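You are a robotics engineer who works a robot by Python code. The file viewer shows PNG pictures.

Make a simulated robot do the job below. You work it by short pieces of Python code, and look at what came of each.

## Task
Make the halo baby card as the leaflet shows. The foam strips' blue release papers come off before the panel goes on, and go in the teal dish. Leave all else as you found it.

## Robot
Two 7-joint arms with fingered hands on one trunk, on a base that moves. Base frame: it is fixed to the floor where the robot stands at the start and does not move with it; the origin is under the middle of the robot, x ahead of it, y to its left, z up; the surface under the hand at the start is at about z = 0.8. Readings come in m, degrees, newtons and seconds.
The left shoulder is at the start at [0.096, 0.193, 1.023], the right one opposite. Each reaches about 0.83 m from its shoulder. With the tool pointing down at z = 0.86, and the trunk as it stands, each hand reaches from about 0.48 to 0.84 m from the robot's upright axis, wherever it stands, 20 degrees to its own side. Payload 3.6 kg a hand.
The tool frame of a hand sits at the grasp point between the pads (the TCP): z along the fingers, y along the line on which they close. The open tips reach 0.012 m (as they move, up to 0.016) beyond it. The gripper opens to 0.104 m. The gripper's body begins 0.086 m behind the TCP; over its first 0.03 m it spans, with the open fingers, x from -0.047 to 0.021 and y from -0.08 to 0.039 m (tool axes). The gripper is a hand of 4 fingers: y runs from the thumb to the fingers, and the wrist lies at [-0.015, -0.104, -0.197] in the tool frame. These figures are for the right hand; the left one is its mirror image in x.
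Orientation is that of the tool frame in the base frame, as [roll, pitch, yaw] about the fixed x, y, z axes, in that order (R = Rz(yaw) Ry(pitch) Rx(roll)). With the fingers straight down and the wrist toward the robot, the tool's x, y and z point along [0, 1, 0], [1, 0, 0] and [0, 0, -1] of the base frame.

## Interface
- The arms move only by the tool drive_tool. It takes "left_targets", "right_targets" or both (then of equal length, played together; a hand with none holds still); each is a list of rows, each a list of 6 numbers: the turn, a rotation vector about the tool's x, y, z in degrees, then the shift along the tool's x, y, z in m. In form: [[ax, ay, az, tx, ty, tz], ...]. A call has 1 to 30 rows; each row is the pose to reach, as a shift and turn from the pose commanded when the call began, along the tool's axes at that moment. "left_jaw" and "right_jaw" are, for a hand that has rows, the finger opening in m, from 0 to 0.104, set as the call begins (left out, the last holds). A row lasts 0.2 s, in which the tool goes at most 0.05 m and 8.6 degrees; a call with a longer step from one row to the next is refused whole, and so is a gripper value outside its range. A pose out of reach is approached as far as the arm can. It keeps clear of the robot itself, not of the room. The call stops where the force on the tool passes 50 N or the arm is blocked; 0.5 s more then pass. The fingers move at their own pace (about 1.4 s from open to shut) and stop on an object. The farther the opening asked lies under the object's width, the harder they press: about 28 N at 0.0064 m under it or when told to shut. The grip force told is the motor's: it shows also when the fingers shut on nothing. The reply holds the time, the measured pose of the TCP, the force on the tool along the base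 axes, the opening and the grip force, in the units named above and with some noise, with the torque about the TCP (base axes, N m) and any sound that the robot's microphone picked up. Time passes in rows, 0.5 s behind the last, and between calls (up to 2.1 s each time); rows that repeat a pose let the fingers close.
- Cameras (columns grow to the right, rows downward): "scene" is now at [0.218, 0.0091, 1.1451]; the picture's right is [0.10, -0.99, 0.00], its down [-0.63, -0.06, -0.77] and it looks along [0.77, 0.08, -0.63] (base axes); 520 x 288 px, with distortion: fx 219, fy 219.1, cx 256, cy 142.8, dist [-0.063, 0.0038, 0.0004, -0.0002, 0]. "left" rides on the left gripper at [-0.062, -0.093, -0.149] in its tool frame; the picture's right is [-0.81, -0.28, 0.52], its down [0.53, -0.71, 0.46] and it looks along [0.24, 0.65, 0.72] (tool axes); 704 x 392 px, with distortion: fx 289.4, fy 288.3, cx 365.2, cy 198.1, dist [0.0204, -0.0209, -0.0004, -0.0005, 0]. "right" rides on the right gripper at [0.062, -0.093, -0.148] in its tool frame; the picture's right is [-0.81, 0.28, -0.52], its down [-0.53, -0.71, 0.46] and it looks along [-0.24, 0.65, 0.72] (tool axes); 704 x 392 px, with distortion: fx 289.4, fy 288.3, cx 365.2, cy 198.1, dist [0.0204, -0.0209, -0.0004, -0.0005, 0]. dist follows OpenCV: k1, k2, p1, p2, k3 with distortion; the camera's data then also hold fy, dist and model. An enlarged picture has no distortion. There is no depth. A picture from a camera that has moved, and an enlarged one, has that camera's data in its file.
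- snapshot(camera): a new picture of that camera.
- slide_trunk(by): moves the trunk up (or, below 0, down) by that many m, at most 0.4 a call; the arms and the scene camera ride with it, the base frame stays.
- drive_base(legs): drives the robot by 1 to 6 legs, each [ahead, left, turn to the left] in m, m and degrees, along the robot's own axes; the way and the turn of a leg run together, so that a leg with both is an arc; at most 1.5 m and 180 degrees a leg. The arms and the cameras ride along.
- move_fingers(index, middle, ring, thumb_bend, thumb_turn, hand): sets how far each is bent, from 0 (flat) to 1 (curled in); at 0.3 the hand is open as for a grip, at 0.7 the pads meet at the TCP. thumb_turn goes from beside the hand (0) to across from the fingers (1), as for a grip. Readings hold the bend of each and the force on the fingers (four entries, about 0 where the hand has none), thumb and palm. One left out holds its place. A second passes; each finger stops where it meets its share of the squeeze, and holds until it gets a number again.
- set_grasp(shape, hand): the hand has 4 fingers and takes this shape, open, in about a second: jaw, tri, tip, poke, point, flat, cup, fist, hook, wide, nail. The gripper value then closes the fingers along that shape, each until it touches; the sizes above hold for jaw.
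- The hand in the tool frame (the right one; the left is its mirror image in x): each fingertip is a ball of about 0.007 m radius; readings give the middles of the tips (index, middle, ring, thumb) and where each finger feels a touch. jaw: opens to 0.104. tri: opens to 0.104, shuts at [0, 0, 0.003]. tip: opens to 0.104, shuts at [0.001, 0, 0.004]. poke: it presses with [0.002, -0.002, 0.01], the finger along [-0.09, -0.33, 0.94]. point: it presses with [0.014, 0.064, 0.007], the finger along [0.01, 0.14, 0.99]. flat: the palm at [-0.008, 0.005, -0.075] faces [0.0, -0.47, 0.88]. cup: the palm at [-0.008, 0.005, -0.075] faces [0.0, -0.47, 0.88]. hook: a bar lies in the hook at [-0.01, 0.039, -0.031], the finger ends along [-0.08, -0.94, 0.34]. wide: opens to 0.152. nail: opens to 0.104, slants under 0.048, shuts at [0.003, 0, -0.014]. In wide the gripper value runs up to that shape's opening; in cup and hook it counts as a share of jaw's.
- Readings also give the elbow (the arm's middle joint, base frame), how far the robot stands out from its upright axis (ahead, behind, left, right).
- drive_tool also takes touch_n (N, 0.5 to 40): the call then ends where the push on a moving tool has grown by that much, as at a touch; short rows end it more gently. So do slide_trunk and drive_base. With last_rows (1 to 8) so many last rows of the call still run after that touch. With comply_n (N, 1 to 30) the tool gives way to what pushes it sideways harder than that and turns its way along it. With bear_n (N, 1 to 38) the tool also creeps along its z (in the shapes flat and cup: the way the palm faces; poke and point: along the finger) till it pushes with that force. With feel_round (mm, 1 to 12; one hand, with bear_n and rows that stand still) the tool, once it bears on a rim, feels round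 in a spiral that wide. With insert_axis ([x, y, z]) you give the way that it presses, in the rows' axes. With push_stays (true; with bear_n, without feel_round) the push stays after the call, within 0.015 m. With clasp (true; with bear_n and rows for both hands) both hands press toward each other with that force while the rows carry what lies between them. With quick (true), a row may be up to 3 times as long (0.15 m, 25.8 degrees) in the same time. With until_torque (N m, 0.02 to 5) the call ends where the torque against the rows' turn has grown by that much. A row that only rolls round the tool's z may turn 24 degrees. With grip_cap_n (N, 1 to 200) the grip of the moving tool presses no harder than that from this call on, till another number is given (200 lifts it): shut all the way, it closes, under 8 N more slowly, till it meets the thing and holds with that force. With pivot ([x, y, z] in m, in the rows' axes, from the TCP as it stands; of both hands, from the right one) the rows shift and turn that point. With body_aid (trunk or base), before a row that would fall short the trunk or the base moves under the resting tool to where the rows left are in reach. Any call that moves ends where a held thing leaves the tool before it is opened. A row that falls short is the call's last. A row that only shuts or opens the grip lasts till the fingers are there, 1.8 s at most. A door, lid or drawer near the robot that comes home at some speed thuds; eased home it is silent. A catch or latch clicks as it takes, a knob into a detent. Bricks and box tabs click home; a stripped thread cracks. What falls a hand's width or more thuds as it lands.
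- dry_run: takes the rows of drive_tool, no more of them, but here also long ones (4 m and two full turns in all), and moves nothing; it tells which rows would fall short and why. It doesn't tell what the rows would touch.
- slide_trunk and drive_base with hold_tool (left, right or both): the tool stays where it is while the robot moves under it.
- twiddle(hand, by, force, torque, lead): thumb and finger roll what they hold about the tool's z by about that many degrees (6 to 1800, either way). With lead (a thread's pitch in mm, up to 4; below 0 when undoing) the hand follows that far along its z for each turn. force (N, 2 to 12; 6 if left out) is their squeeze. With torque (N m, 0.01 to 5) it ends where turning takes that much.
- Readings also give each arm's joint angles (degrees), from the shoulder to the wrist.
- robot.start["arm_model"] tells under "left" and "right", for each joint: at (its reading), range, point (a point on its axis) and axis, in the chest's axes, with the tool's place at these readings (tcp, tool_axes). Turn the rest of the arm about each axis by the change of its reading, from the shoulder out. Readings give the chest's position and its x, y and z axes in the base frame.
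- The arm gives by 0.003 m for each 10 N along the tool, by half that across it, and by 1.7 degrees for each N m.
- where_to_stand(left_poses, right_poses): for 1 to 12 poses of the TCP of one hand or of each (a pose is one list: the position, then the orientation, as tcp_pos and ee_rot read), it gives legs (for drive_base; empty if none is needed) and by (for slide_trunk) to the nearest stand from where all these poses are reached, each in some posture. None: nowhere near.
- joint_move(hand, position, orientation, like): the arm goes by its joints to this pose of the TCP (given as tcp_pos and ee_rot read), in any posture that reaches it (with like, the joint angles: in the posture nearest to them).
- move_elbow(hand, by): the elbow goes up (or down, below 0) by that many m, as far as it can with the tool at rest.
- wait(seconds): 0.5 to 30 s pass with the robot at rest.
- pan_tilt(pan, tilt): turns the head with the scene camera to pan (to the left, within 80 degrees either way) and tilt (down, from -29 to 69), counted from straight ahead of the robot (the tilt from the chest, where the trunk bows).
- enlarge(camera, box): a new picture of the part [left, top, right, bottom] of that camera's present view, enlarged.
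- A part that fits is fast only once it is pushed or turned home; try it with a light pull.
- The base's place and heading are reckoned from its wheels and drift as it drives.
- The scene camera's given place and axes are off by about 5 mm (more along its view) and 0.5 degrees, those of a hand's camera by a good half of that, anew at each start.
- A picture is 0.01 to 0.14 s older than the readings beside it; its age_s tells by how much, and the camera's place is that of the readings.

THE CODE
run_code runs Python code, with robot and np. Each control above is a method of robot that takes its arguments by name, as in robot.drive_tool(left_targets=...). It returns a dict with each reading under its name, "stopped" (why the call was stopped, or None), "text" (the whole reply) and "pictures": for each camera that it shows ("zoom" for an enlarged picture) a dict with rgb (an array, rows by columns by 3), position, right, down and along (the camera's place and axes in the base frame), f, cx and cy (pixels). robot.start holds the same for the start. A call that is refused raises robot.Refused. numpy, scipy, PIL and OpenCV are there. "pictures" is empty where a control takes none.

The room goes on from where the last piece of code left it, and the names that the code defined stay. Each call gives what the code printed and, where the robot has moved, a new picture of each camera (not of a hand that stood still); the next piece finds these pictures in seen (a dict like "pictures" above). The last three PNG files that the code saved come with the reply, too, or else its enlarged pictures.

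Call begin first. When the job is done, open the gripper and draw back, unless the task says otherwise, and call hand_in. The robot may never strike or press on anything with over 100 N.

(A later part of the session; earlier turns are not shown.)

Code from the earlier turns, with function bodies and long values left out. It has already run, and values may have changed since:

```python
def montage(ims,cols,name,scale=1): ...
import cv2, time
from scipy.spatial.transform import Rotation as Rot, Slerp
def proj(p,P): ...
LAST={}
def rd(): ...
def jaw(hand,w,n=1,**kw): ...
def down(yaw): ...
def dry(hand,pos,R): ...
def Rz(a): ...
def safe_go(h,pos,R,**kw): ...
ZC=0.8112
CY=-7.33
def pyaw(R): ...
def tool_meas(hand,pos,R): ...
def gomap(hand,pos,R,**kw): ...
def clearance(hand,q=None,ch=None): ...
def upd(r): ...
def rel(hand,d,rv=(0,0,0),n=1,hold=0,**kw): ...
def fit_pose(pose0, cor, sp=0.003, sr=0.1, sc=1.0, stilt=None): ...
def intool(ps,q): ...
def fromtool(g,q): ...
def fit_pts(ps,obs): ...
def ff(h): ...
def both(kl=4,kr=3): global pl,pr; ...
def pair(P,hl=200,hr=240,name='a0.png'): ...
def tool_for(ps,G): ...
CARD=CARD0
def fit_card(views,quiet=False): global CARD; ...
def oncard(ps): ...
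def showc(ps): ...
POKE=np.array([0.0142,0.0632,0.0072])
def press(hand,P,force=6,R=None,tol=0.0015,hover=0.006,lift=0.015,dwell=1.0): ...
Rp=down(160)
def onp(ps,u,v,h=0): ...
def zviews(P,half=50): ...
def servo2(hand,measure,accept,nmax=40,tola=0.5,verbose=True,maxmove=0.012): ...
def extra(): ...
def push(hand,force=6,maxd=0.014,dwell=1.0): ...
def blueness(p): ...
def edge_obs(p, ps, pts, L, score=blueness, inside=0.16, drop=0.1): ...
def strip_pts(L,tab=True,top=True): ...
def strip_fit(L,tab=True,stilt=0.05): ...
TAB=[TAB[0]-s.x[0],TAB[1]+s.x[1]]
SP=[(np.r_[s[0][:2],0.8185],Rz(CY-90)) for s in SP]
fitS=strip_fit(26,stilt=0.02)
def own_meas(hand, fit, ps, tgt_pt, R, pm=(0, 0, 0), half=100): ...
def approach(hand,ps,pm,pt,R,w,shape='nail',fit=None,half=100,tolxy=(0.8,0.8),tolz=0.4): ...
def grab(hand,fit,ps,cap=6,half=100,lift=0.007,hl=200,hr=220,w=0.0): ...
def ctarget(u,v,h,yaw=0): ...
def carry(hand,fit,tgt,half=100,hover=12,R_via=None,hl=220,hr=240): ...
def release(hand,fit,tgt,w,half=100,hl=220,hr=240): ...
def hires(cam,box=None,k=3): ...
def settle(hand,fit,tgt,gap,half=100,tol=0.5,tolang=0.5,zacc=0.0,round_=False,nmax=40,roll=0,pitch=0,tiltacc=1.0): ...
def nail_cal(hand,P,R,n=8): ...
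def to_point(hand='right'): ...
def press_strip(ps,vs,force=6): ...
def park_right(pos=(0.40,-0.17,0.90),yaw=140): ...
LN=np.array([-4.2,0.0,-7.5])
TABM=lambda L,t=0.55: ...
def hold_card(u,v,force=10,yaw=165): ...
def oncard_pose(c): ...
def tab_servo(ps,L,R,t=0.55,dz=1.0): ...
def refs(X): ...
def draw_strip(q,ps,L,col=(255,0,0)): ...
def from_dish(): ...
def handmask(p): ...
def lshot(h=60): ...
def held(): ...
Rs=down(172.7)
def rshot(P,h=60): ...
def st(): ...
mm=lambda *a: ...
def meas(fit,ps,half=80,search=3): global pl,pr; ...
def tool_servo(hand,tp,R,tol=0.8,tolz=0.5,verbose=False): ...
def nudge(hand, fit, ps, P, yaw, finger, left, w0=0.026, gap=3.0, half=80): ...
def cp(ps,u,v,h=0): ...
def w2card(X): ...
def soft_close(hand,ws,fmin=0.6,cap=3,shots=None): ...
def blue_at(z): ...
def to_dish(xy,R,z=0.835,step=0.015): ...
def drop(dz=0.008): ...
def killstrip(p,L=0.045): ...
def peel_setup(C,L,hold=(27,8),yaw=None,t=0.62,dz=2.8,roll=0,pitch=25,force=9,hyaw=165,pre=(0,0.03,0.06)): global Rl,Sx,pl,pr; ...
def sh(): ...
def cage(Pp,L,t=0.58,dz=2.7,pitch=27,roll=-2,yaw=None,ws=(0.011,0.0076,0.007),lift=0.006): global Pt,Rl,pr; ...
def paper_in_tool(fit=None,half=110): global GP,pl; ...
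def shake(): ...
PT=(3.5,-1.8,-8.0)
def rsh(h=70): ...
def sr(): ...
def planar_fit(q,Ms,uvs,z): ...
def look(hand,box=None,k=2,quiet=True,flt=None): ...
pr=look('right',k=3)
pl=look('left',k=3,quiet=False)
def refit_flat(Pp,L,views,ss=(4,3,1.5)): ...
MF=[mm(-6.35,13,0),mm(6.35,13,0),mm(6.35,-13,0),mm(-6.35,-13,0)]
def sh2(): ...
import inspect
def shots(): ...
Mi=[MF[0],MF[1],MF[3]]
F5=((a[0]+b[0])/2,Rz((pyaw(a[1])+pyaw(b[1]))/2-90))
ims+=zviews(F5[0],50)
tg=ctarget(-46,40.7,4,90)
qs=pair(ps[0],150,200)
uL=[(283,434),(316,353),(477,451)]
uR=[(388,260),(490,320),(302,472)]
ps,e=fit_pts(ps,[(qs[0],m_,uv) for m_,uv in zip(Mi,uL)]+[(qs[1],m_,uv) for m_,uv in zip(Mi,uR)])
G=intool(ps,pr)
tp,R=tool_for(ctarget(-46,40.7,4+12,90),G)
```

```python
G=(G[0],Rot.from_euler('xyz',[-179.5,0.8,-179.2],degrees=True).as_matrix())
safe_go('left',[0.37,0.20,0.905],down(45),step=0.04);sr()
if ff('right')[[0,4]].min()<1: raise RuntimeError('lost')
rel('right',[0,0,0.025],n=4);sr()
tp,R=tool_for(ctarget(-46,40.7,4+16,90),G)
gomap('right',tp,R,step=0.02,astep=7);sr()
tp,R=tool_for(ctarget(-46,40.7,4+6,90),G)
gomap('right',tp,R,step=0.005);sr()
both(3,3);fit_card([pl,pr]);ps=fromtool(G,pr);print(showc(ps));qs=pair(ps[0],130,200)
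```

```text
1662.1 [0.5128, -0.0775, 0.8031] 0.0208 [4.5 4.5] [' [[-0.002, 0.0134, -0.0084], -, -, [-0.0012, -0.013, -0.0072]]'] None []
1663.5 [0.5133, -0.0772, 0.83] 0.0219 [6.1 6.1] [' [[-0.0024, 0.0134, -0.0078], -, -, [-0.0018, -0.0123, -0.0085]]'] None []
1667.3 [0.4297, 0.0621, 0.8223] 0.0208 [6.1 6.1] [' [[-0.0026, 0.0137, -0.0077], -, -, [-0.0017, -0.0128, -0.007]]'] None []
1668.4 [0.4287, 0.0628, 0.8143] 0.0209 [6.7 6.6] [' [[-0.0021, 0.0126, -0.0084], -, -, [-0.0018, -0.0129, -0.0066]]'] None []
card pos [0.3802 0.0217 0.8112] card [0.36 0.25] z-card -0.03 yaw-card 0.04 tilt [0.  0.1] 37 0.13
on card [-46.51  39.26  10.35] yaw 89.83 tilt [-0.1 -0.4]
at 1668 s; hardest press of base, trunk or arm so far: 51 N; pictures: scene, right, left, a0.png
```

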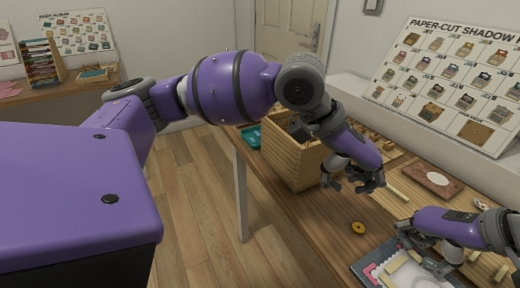

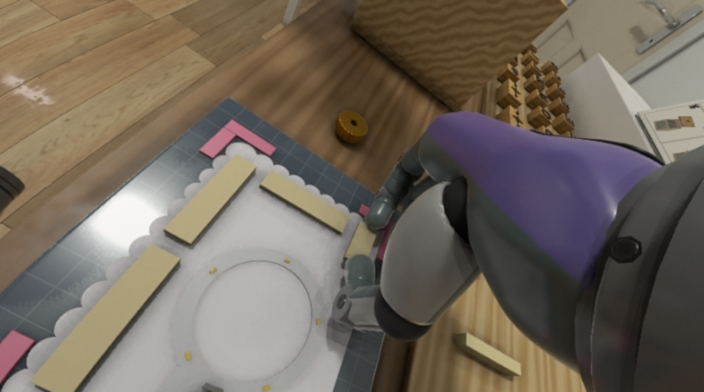

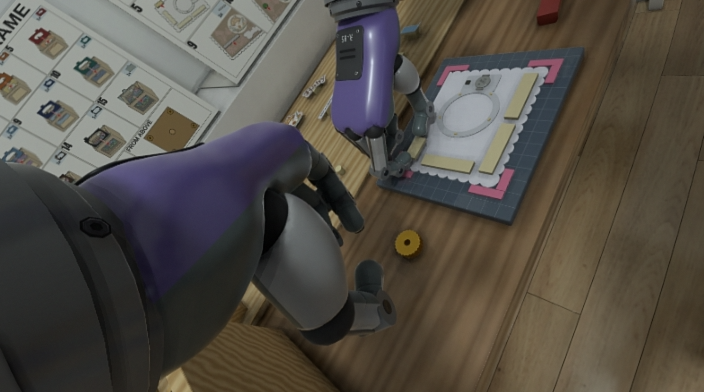

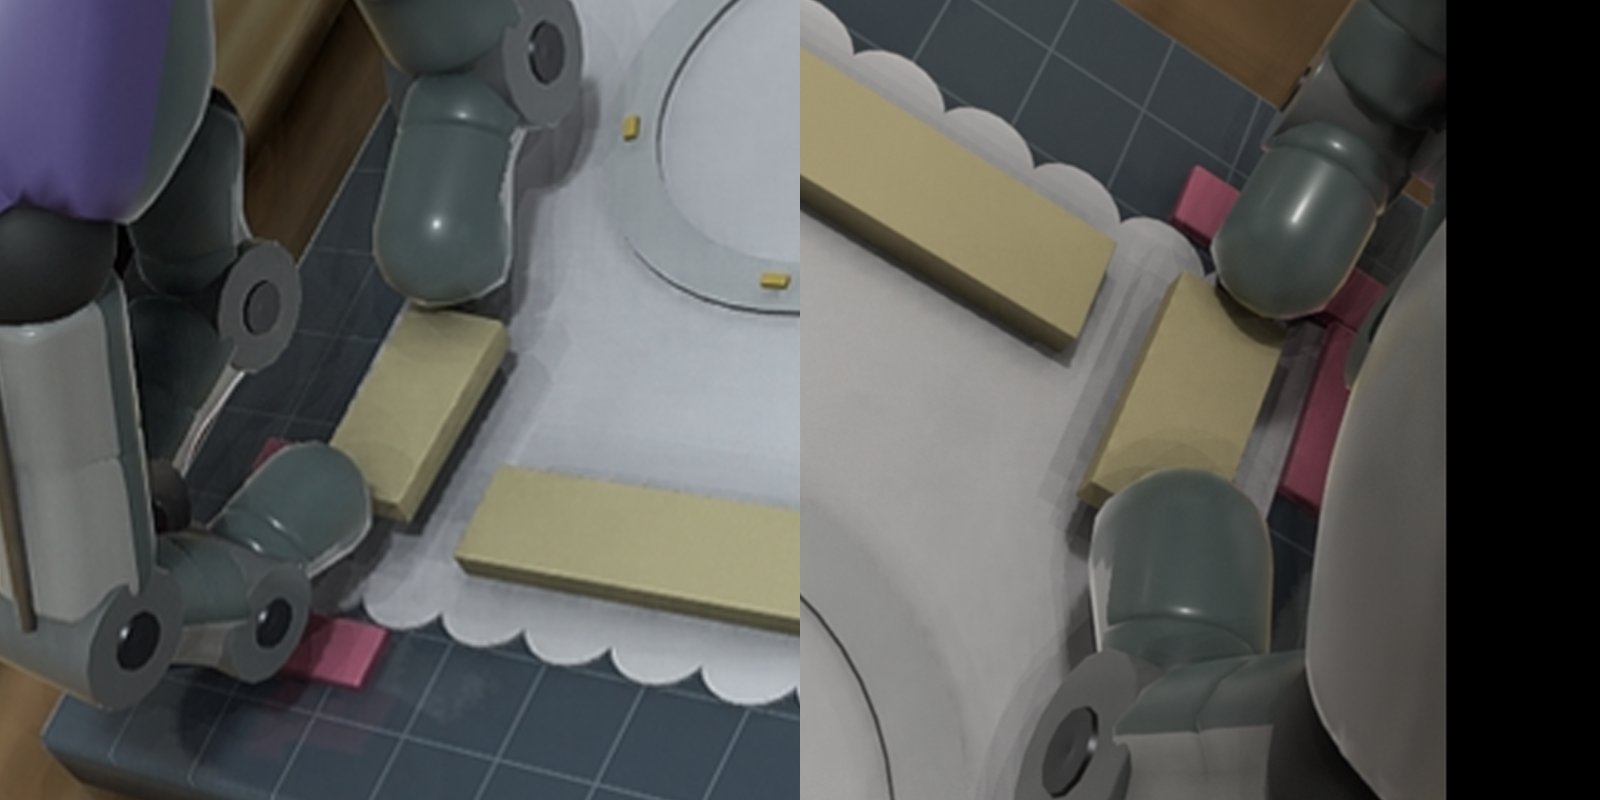

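```python
obs=[(qs[0],MF[3],(502,323)),(qs[0],MF[2],(410,308)),(qs[0],MF[0],(401,505)),(qs[1],MF[0],(385,274)),(qs[1],MF[3],(292,480)),(qs[1],MF[1],(488,328))]
ps,e=fit_pts(ps,obs);print(showc(ps),e.round(1));G=intool(ps,pr);print(G[0]*1000)
tg=ctarget(-46,40.7,4+0.6,90);dy=pyaw(tg[1])-pyaw(ps[1]);c,Rq=pr['tcp'];R=Rz(dy)@Rq;tp=tg[0]-R@G[0]
m=tool_meas('right',tp,R)
rel('right',tp-c+[0,0,0.0015],(0,0,dy),n=3);sr()
ok=servo2('right',m,lambda e,a,k:np.linalg.norm(e[:2])<0.55+0.05*k and e[2]<0.3+0.06*k and abs(a[2])<0.7,nmax=10,tola=0.6);sr()
both(3,3);fit_card([pl,pr]);ps=fromtool(G,pr);print(showc(ps));qs=pair(ps[0],130,200)
```

```text
on card [-46.62  39.     9.71] yaw 88.96 tilt [2.4 1.4] [-1.7  0.2 -0.3 -0.2 -3.8 -0.2 -0.1 -9.4 -0.5 -0.  -0.3  0.1]
[ 3.2696 -0.1727 -6.5545]
1669.2 [0.4308, 0.0613, 0.8101] 0.0209 [6.6 6.5] [' [[-0.0019, 0.0128, -0.0085], -, -, [-0.0009, -0.0133, -0.007]]'] None []
   0 [0.77 0.12 0.47] [-0.02  0.03  0.16] [6.6 6.5] 0.4
   1 [-0.73 -0.33 -0.2 ] [-0.05 -0.02  0.14] [6.6 6.2] 0.3
   2 [-0.73 -0.31 -0.26] [-0.04  0.    0.14] [7.  6.9] 0.1
   3 [ 0.46 -0.6   0.04] [-0.01 -0.02  0.15] [6.8 6.7] 0.2
   4 [-0.03  0.88  0.02] [ 0.02 -0.    0.12] [7.5 7.3] 0.6
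   5 [-0.07  0.67 -0.07] [ 0.02 -0.01  0.14] [8.1 7.9] -0.3
servo ok after 5 [-0.07  0.67 -0.07] [ 0.02 -0.01  0.14]
1672.8 [0.431, 0.0625, 0.8097] 0.0214 [8.1 7.9] [' [[-0.0022, 0.013, -0.0076], -, -, [-0.0008, -0.0132, -0.0078]]'] None []
card pos [0.3802 0.0216 0.8112] card [0.41 0.25] z-card -0.02 yaw-card 0.02 tilt [0.  0.1] 37 0.15
on card [-46.19  41.27   4.55] yaw 90.16 tilt [2.4 1.4]
at 1673 s; hardest press of base, trunk or arm so far: 51 N; pictures: scene, right, a0.png
```

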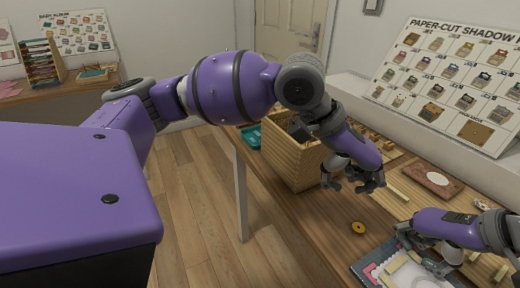

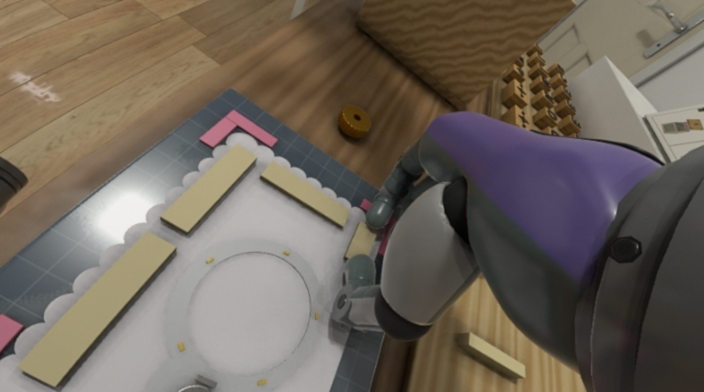

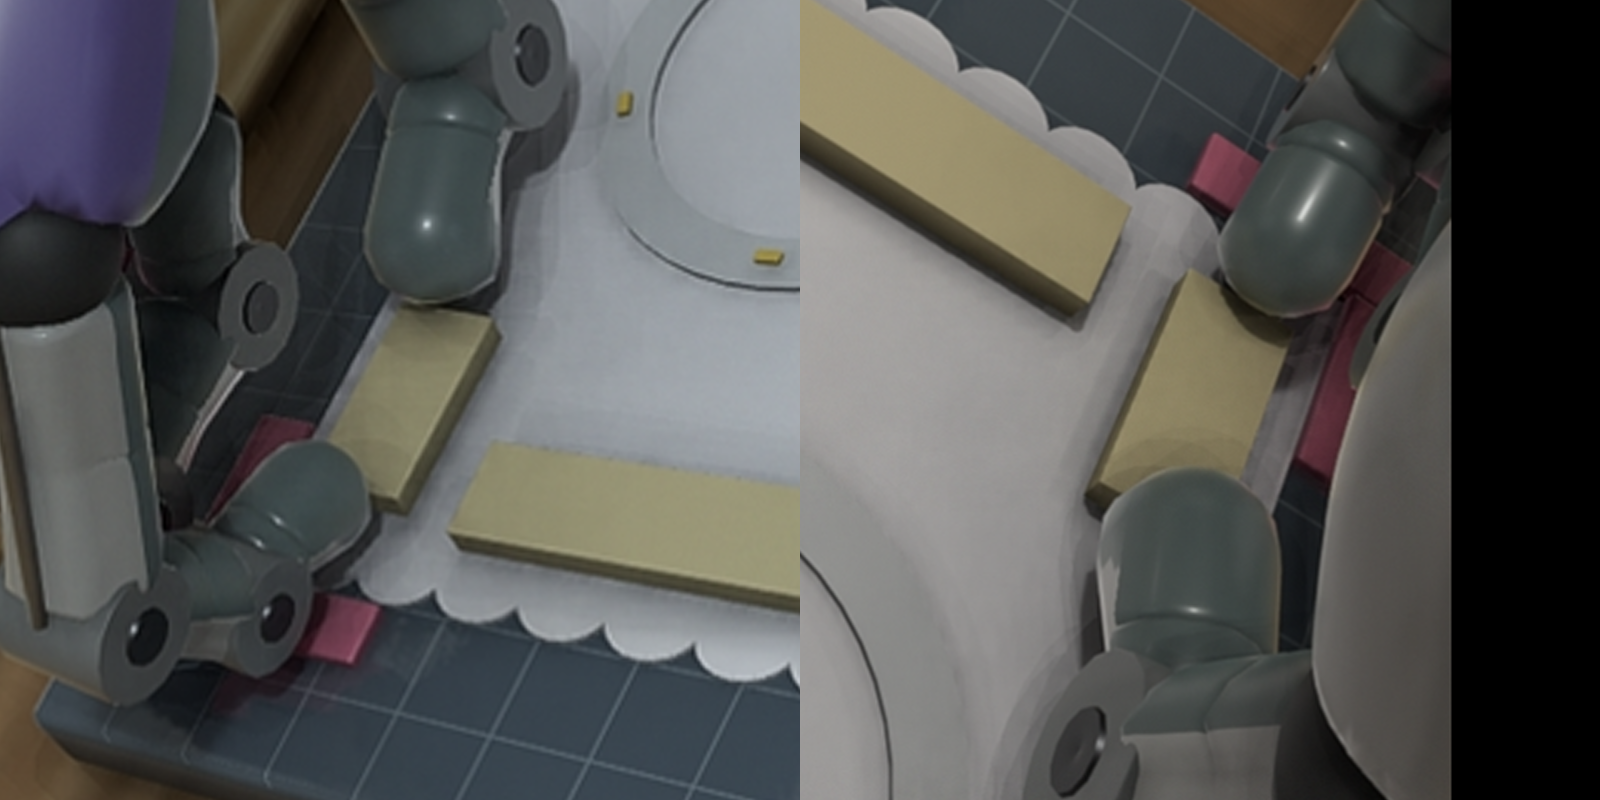

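```python
jaw('right',0.028,5);sr();rel('right',[0,0,0.03],n=5)
both(3,3);fit_card([pl,pr]);ps=ctarget(-46.2,41.2,4,90);qs=pair(ps[0],100,150)
for q in qs: print([proj(q,ps[0]+ps[1]@m_).round().tolist() for m_ in MF])
```

```text
1674.6 [0.4311, 0.0624, 0.8097] 0.0278 [0.1 0. ] [] None []
card pos [0.3802 0.0216 0.8112] card [0.42 0.24] z-card -0.02 yaw-card 0.01 tilt [0.  0.1] 40 0.12
[[395.0, 529.0], [282.0, 507.0], [405.0, 277.0], [520.0, 292.0]]
[[394.0, 237.0], [514.0, 312.0], [406.0, 575.0], [274.0, 497.0]]
at 1676 s; hardest press of base, trunk or arm so far: 51 N; pictures: scene, right, a0.png
```

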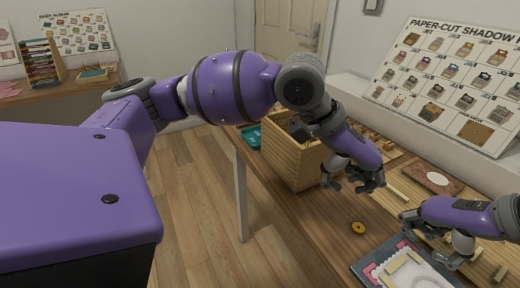

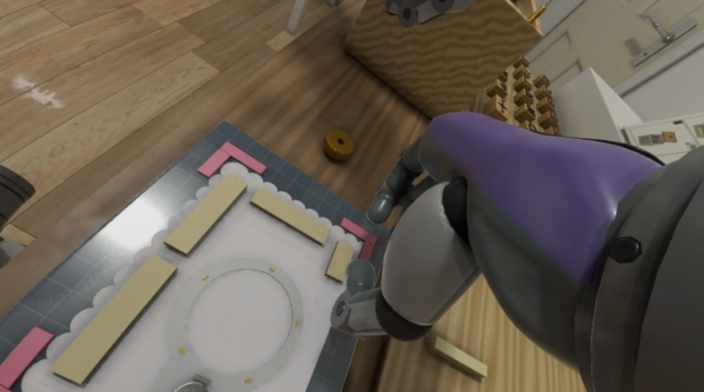

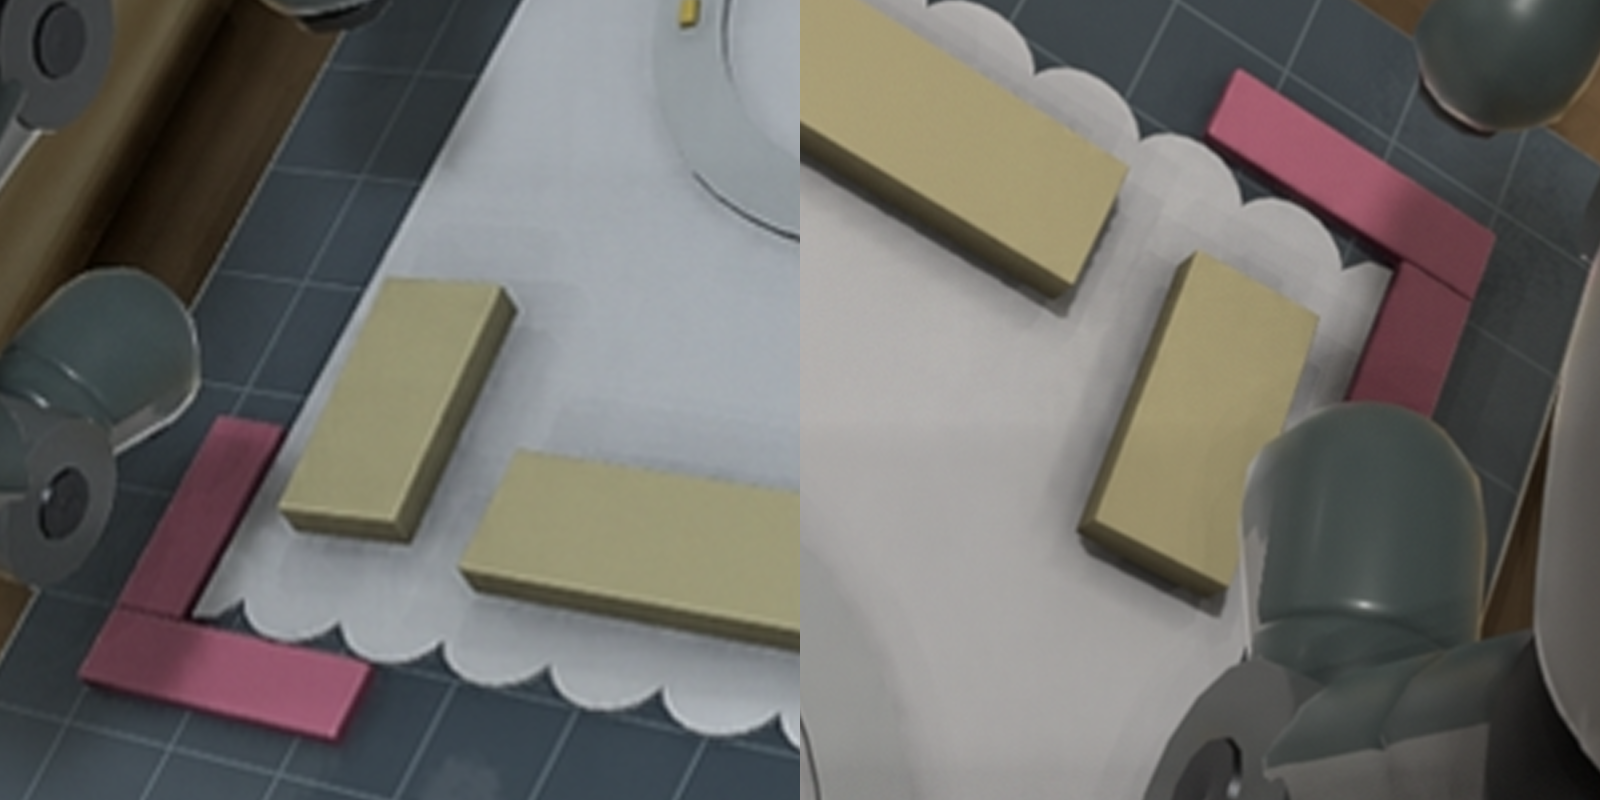

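```python
a=planar_fit(qs[0],MF,[(397,521),(281,512),(386,279),(499,283)],ZC+0.004);b=planar_fit(qs[1],MF,[(397,251),(517,316),(428,585),(294,518)],ZC+0.004)
print(showc(a));print(showc(b))
```

```text
res [[-0.2, 0.1], [0.1, -0.1], [0.3, -0.0], [-0.3, 0.0]]
res [[-0.2, 0.2], [0.2, 0.1], [0.1, -0.2], [-0.1, -0.1]]
on card [-46.08  42.34   3.96] yaw 95.05 tilt [-0.  0.]
on card [-45.81  42.56   3.96] yaw 93.68 tilt [-0.  0.]
at 1676 s; hardest press of base, trunk or arm so far: 51 N; pictures: none, as the robot has not moved
```

```python
def yel(p):
    I=p['rgb'].astype(float)+5;return (I[...,0]+I[...,1]-2*I[...,2])/I.sum(2)
def foam_fit(L):
    def fit(views,ps,search=3.0):
        z0=ps[0][2]
        for s in (search,1.2,0.6):
            cor=[]
            for p in views:
                d=ps[1].T@(np.array(p['position'])-ps[0]);pts=[]
                for sg in (-1,1):
                    for v in np.arange(-L/2+1.5,L/2-1,2.0): pts.append((np.array([sg*6.35,v,-4 if d[0]*sg>0.0063 else 0])/1000,np.array([sg,0,0.])))
                    for u in np.linspace(-5,5,7): pts.append((np.array([u,sg*L/2,-4 if d[1]*sg>L/2000 else 0])/1000,np.array([0,sg,0.])))
                cor+=edge_obs(p,ps,pts,s/1000,score=yel,inside=0.12,drop=0.10)
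            if len(cor)<10: print('foam not found');return ps,0,99
            ps,e=fit_pose(ps,cor,sc=1.0,stilt=0.005)
        return ps,len(cor),np.median(np.abs(e))
    return fit
fitF=foam_fit(26)
ps,n,e=fitF(zviews(a[0],60),a);print(showc(ps),n,e)
P=onp(CARD,-46+6.5,42.4+6.35+0.5,1.3)
ps=nudge('right',fitF,ps,P,CY+90,'index',lambda p:oncard(p)[0][1]-40.8,half=60)
both(3,3);fit_card([pl,pr]);ps=meas(fitF,ps,60);print(showc(ps));qs=pair(ps[0],100,150)
```

```text
on card [-45.86  42.84   3.64] yaw 93.72 tilt [-0.1  0.6] 72 0.4388121613458687
servo ok after 0 [ 0.16  0.29 -0.23] [ 0.09  0.22 -0.34]
card pos [0.3803 0.0215 0.811 ] card [0.54 0.38] z-card -0.23 yaw-card -0.02 tilt [0.  0.1] 37 0.18
start on card [-45.71  42.99   3.41] yaw 93.57 tilt [ 0.  -0.1] 2.19
   0.024 0.0242 on card [-46.04  42.33   4.01] yaw 93.65 tilt [-0.4  0.1] 1.53 [0. 0.]
   0.0222 0.0227 on card [-45.96  42.5    3.87] yaw 93.64 tilt [-0.5 -0. ] 1.7 [0. 0.]
   0.0202 0.0206 on card [-46.    42.46   3.9 ] yaw 93.78 tilt [-0.6  0.1] 1.66 [0. 0.]
   0.0182 0.0182 on card [-46.01  42.34   3.93] yaw 93.52 tilt [-0.5  0.1] 1.54 [0.1 0.1]
   0.0163 0.0167 on card [-45.96  41.72   3.92] yaw 91.63 tilt [-0.5 -0.1] 0.92 [0.1 0.1]
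   0.0152 0.0164 on card [-46.    41.67   4.03] yaw 91.62 tilt [-0.5 -0. ] 0.87 [0.  0.1]
   0.0142 0.0134 on card [-46.05  40.76   4.05] yaw 88.97 tilt [-0.6 -0. ] -0.04 [0. 0.]
card pos [0.3803 0.0215 0.811 ] card [0.53 0.38] z-card -0.23 yaw-card -0.01 tilt [0.1 0.1] 38 0.14
on card [-45.73  41.39   3.41] yaw 88.80 tilt [-0.5 -0.1]
at 1692 s; hardest press of base, trunk or arm so far: 51 N; pictures: scene, right, a0.png
```

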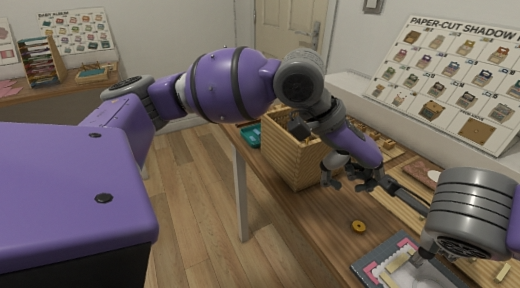

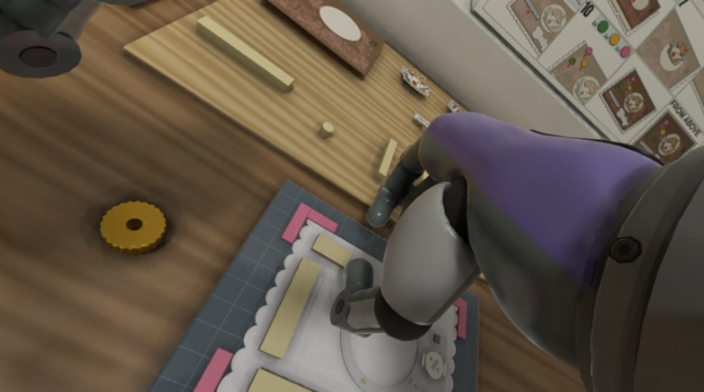

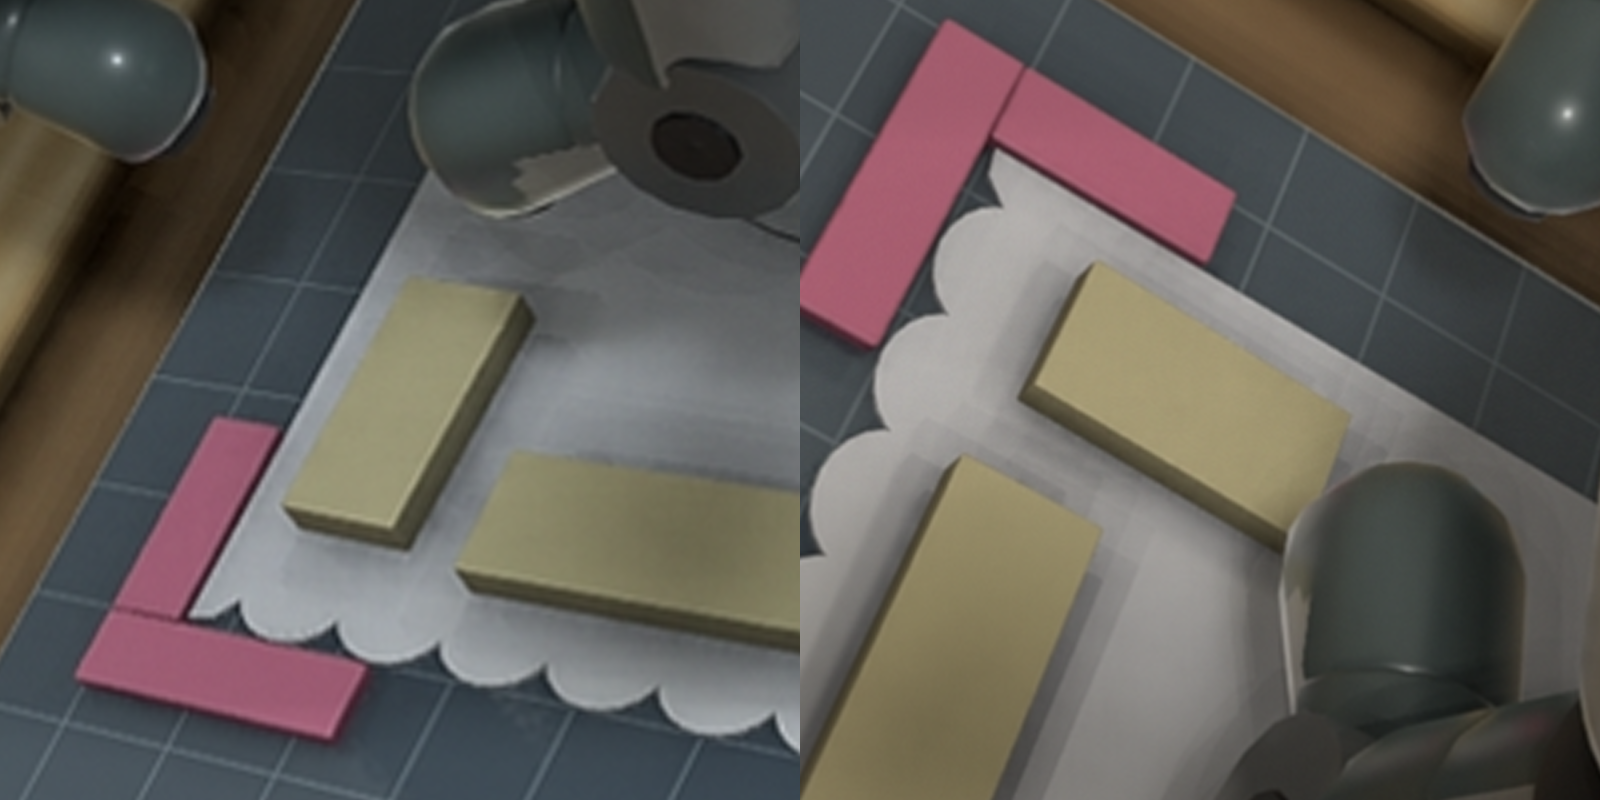

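```python
print(Rot.from_matrix(Rp).as_euler('xyz',degrees=True),POKE)
to_point()
P=onp(CARD,-46,40.8,4)
print(dry('right',P+[0,0,0.015]-Rp@POKE,Rp).split('\n')[0])
press('right',P,13,tol=0.001,lift=0.03)
both(3,3);fit_card([pl,pr]);ps=ctarget(-46,40.8,4,89);ps=meas(fitF,ps,60);print(showc(ps));qs=pair(ps[0],100,150)
```

```text
[180.   0. 160.] [0.0142 0.0632 0.0072]
every row is in reach
right t=1698.6 pos=[0.4157, -0.0043, 0.8536] rot=[-179.9, 0.2, 160.1] F=[-0.5, -0.7, -0.4] w=0.0 gf=0.2 ff=[0.0, 0.0, 0.1, 0.1, 0.0, 0.1]
   err [-0.0026 -0.002   0.0014]
servo ok after 1 [-0.03  0.85  0.04] [-0.2  -0.08 -0.07]
  pressed [-0.71, -3.49, 11.15] [11.2  0. ] ['[[0.0145, 0.0652, 0.0052], -, -, -]'] []
card pos [0.38   0.0216 0.8112] card [0.41 0.04] z-card -0.01 yaw-card 0.05 tilt [-0.   0.1] 53 0.17
on card [-45.86  41.1    3.71] yaw 88.87 tilt [-0.   0.3]
at 1705 s; hardest press of base, trunk or arm so far: 51 N; pictures: scene, right, a0.png
```

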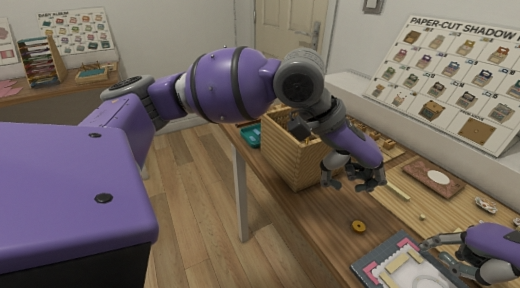

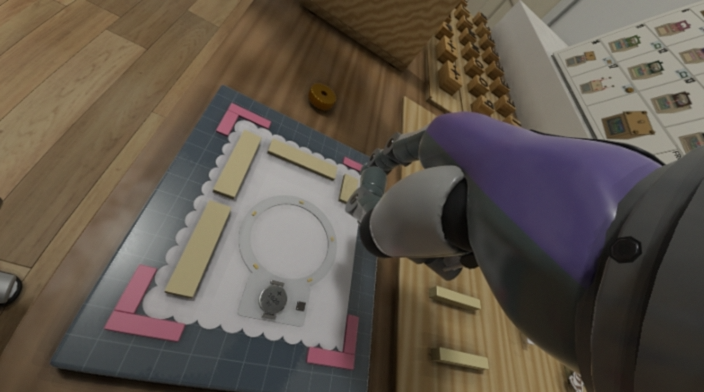

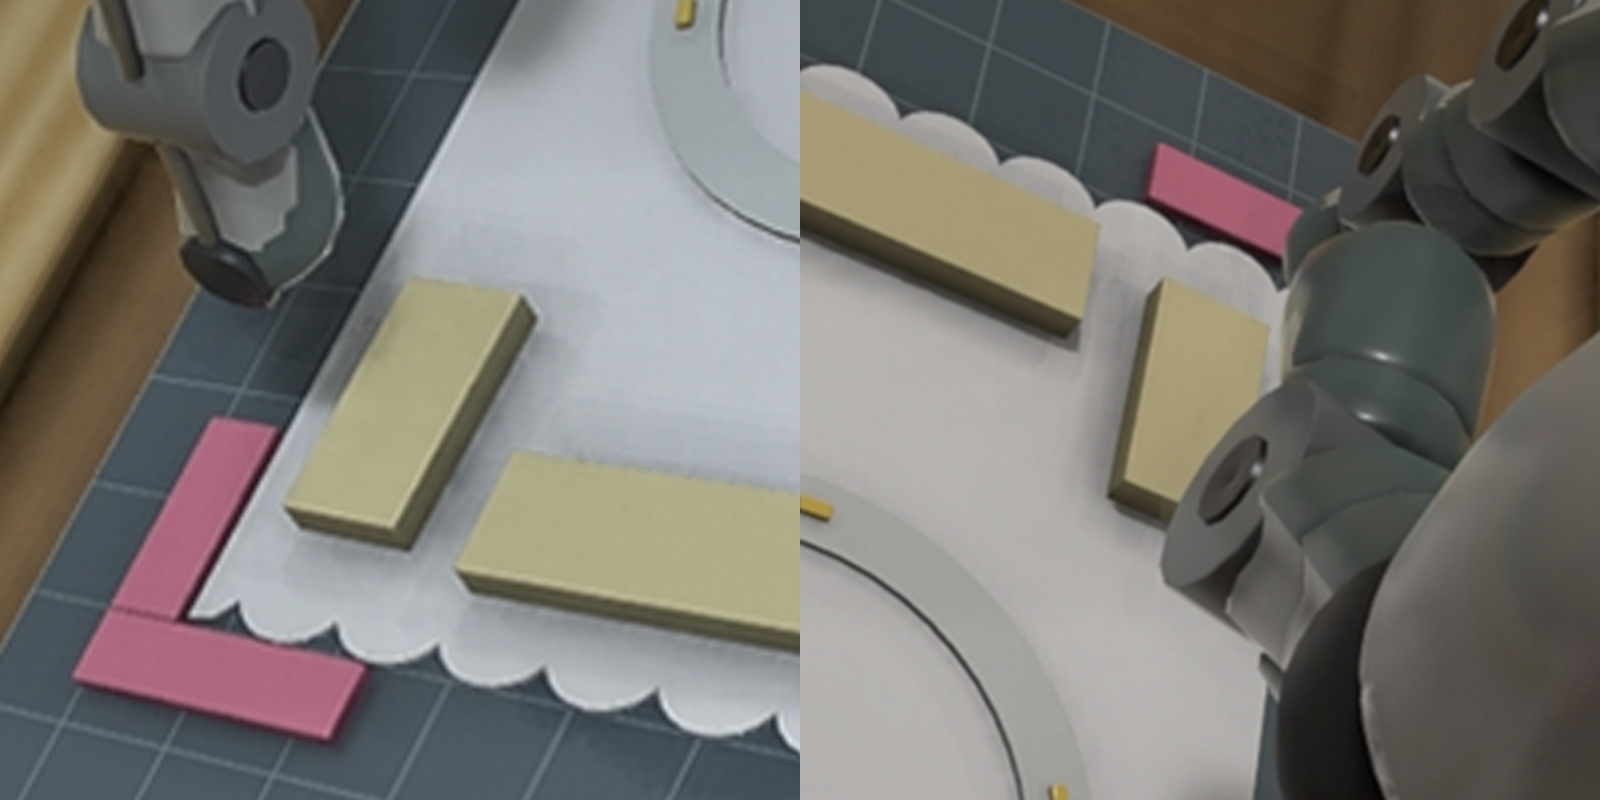

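```python
def cardview(q,h=0,res=8,box=(-80,80,-65,65)):
    us=np.arange(box[0],box[1],1/res);vs=np.arange(box[3],box[2],-1/res);U,V=np.meshgrid(us,vs)
    X=CARD[0]+np.c_[U.ravel(),V.ravel(),np.full(U.size,h)]/1000@CARD[1].T
    uv=proj(q,X).astype(np.float32).reshape(*U.shape,2)
    return cv2.remap(q['rgb'],uv[...,0],uv[...,1],cv2.INTER_LINEAR)
from PIL import Image
im=cardview(pr,2);Image.fromarray(im).save('a0.png')
print(SP[4][0],pyaw(SP[4][1]),showc(SP[4]),TAB)
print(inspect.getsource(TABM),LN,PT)
```

```text
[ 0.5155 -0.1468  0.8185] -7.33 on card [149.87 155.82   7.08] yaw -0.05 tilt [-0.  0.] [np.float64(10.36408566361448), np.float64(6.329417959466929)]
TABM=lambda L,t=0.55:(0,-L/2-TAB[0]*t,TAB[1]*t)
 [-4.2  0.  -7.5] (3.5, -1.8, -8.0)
at 1705 s; hardest press of base, trunk or arm so far: 51 N; pictures: a0.png
```

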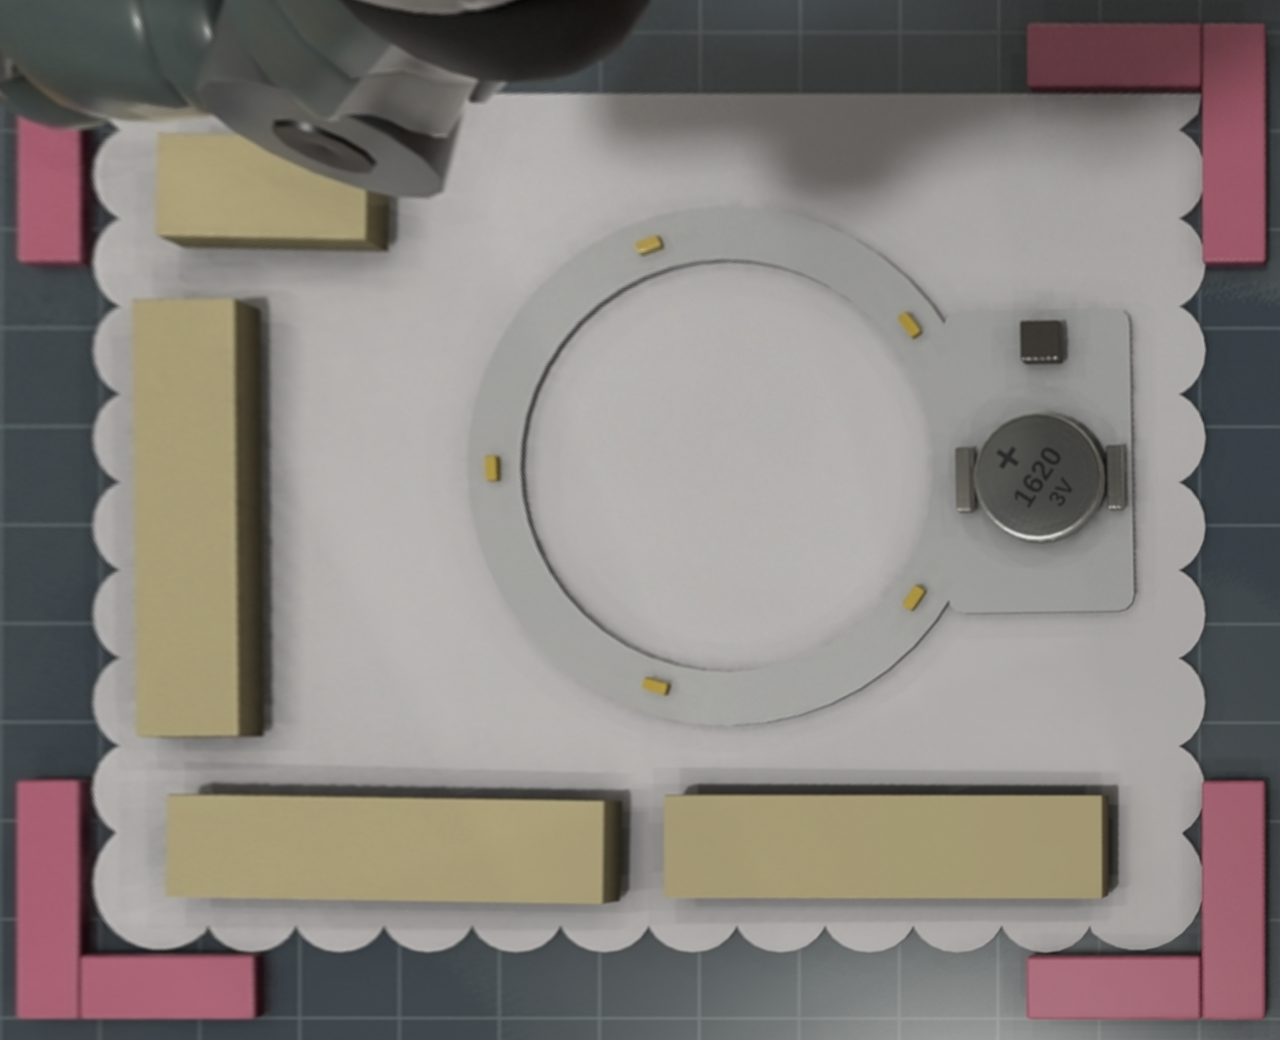

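```python
rel('right',[0,0,0.03],n=3)
safe_go('right',[0.48,-0.10,0.88],down(165))
upd(robot.set_grasp(shape='nail',hand='right'));rd()
safe_go('left',[0.44,0.06,0.91],down(40))
ok=approach('right',SP[4],(0,0,-2.3),(3.0,-1.0,-12.0),Rs,0.020,fit=fitS,half=70,tolxy=(0.7,0.8),tolz=0.35);sr()
both(3,3);ps=meas(fitS,SP[4],60);print(showc(ps),(intool(ps,pr)[0]*1000).round(1));qs=pair(ps[0],100,200)
```

```text
left t=1711.3 pos=[0.4438, 0.0576, 0.911] rot=[-179.9, 0.0, 40.0] F=[-0.4, 0.2, -0.5] w=0.0222 gf=0.0 ff=[0.0, 0.1, 0.1, 0.0, 0.1, 0.1]
   err [ 0.0038 -0.0024  0.001 ]
right [125.6, 39.4, -101.2, 70.1, 127.6, -60.7, -64.0] elbow [0.2587, -0.3672, 1.0668] chest [-0.0157, 0.0004, 1.0767]
   0 [ 0.01 -0.94  2.18] [ 0.26 -0.09 -0.21] [0.  0.1] 0.1
   1 [-0.18  1.19  1.87] [ 0.18 -0.16 -0.22] [0.  0.1] -0.3
   2 [-0.28  0.47  0.83] [ 0.19 -0.16 -0.2 ] [0.1 0. ] 0.2
   3 [-0.22  0.54 -0.35] [ 0.2  -0.1  -0.19] [0. 0.] -0.2
servo ok after 3 [-0.22  0.54 -0.35] [ 0.2  -0.1  -0.19]
1719.6 [0.5212, -0.1458, 0.8043] 0.0198 [0. 0.] [] None []
on card [149.66 156.23   6.59] yaw 0.44 tilt [-1.5 -0.6] [  4.   -1.  -14.3]
at 1720 s; hardest press of base, trunk or arm so far: 51 N; pictures: scene, right, left, a0.png
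```

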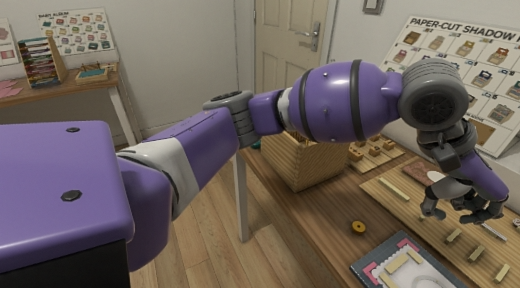

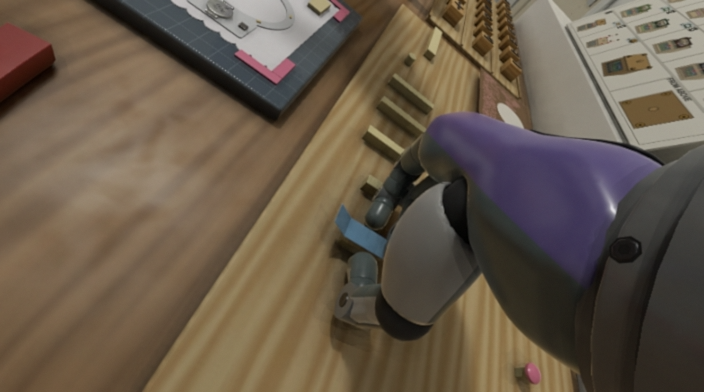

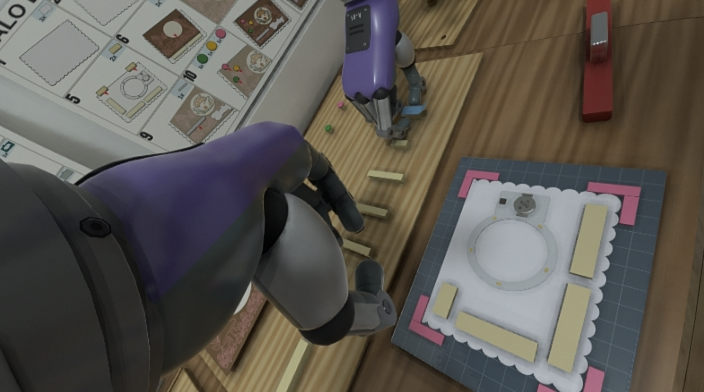

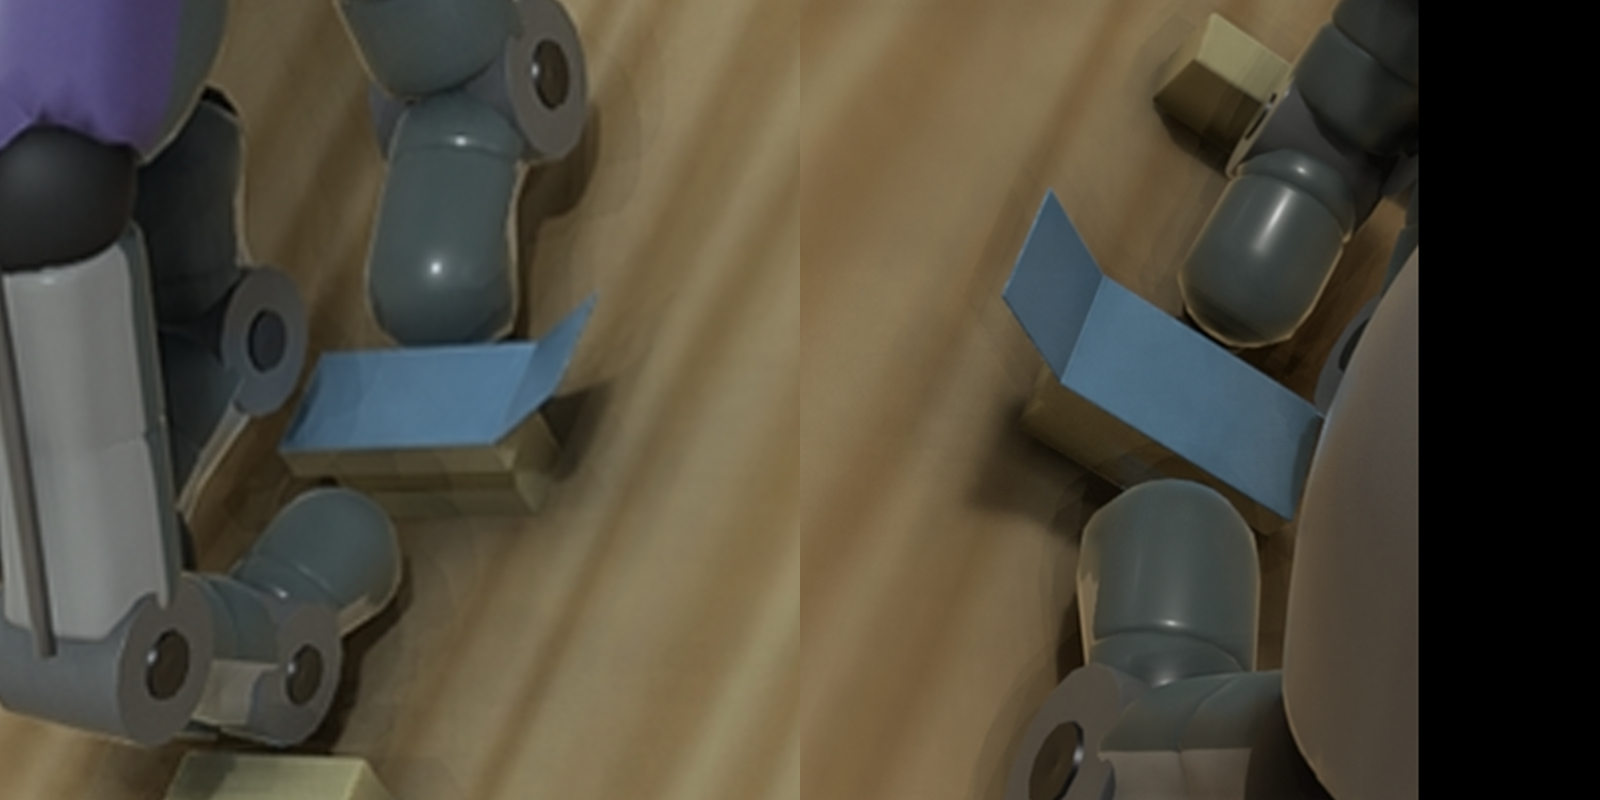

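```python
S4=ps
w=soft_close('right',[0.0155,0.012,0.011,0.0102,0.0094],fmin=1.0,cap=3)
print(w,LAST['right_fingertips'])
ims=zviews(S4[0],45)
if w:
    rel('right',[0,0,0.003],n=6,hold=1);sr();ims+=zviews(S4[0],45)
    upd(robot.wait(seconds=2.5));sr();ims+=zviews(S4[0],45)
montage(ims,2,'a0.png')
```

```text
0.0155 0.0154 [0. 0.] [] None
0.012 0.0121 [0.  0.4] [' [-, -, -, [0.004, -0.0071, -0.0143]]'] None
0.011 0.0111 [0.1 1.4] [' [-, -, -, [0.0035, -0.0068, -0.0151]]'] None
0.0102 0.0111 [0.1 1.6] [' [-, -, -, [0.0015, -0.0073, -0.0148]]'] None
0.0094 0.0105 [0.6 2. ] [' [[0.0031, 0.006, -0.0137], -, -, [0.003, -0.0073, -0.0141]]'] None
None [[0.0035, 0.0124, -0.0138], [-0.0091, -0.0041, -0.0466], [-0.0249, -0.0071, -0.0546], [0.0015, -0.0122, -0.0149]]
at 1727 s; hardest press of base, trunk or arm so far: 51 N; pictures: scene, right, a0.png
```

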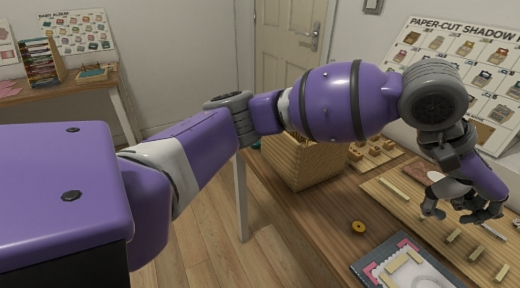

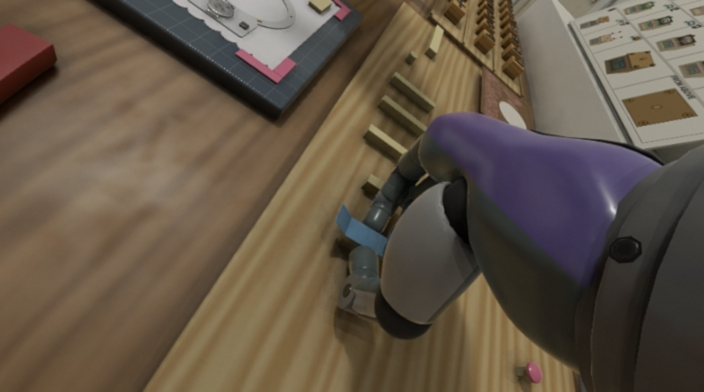

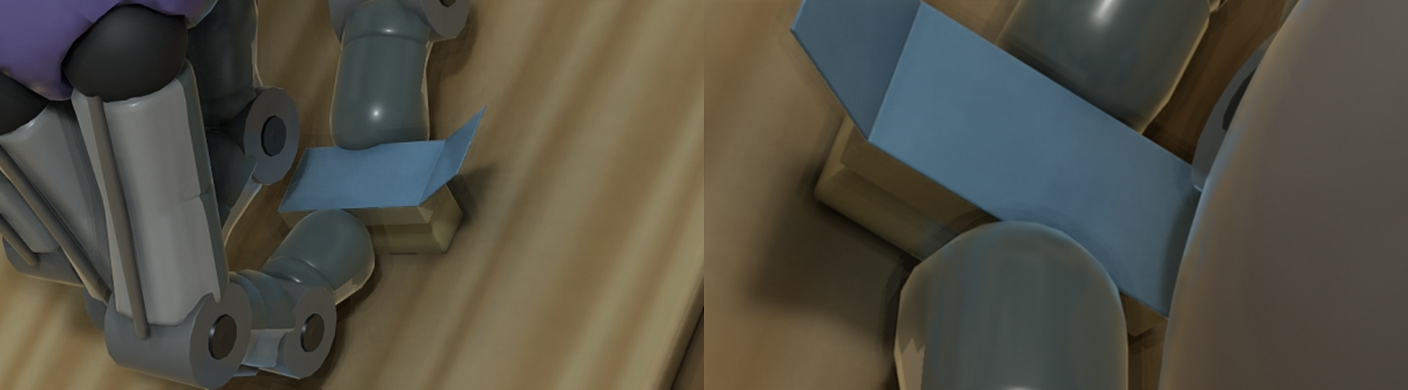

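```python
upd(robot.wait(seconds=1.0));sr()
if ff('right')[[0,4]].min()<1.2: soft_close('right',[0.0087],fmin=1.0,cap=3)
ims=zviews(S4[0],45)
if ff('right')[[0,4]].min()>=1.0:
    rel('right',[0,0,0.003],n=6,hold=1);sr();ims+=zviews(S4[0],45)
    upd(robot.wait(seconds=2.5));sr();ims+=zviews(S4[0],45)
montage(ims,2,'a0.png')
```

```text
1727.9 [0.5209, -0.1468, 0.8046] 0.0108 [0.7 3.1] [' [[0.0025, 0.0064, -0.0138], -, -, [0.0031, -0.0071, -0.0164]]'] None []
0.0087 0.0102 [1.2 3.4] [' [[0.0032, 0.0054, -0.014], -, -, [0.0023, -0.0071, -0.0157]]'] None
1730.8 [0.5206, -0.1452, 0.8062] 0.0103 [2.7 2.6] [' [[0.0031, 0.0067, -0.0144], -, -, [0.0034, -0.0054, -0.0161]]'] None []
1733.3 [0.5206, -0.1452, 0.8061] 0.0095 [2.6 2.7] [' [[0.0036, 0.0069, -0.0142], -, -, [0.0031, -0.0056, -0.0145]]'] None []
at 1734 s; hardest press of base, trunk or arm so far: 51 N; pictures: scene, a0.png
```

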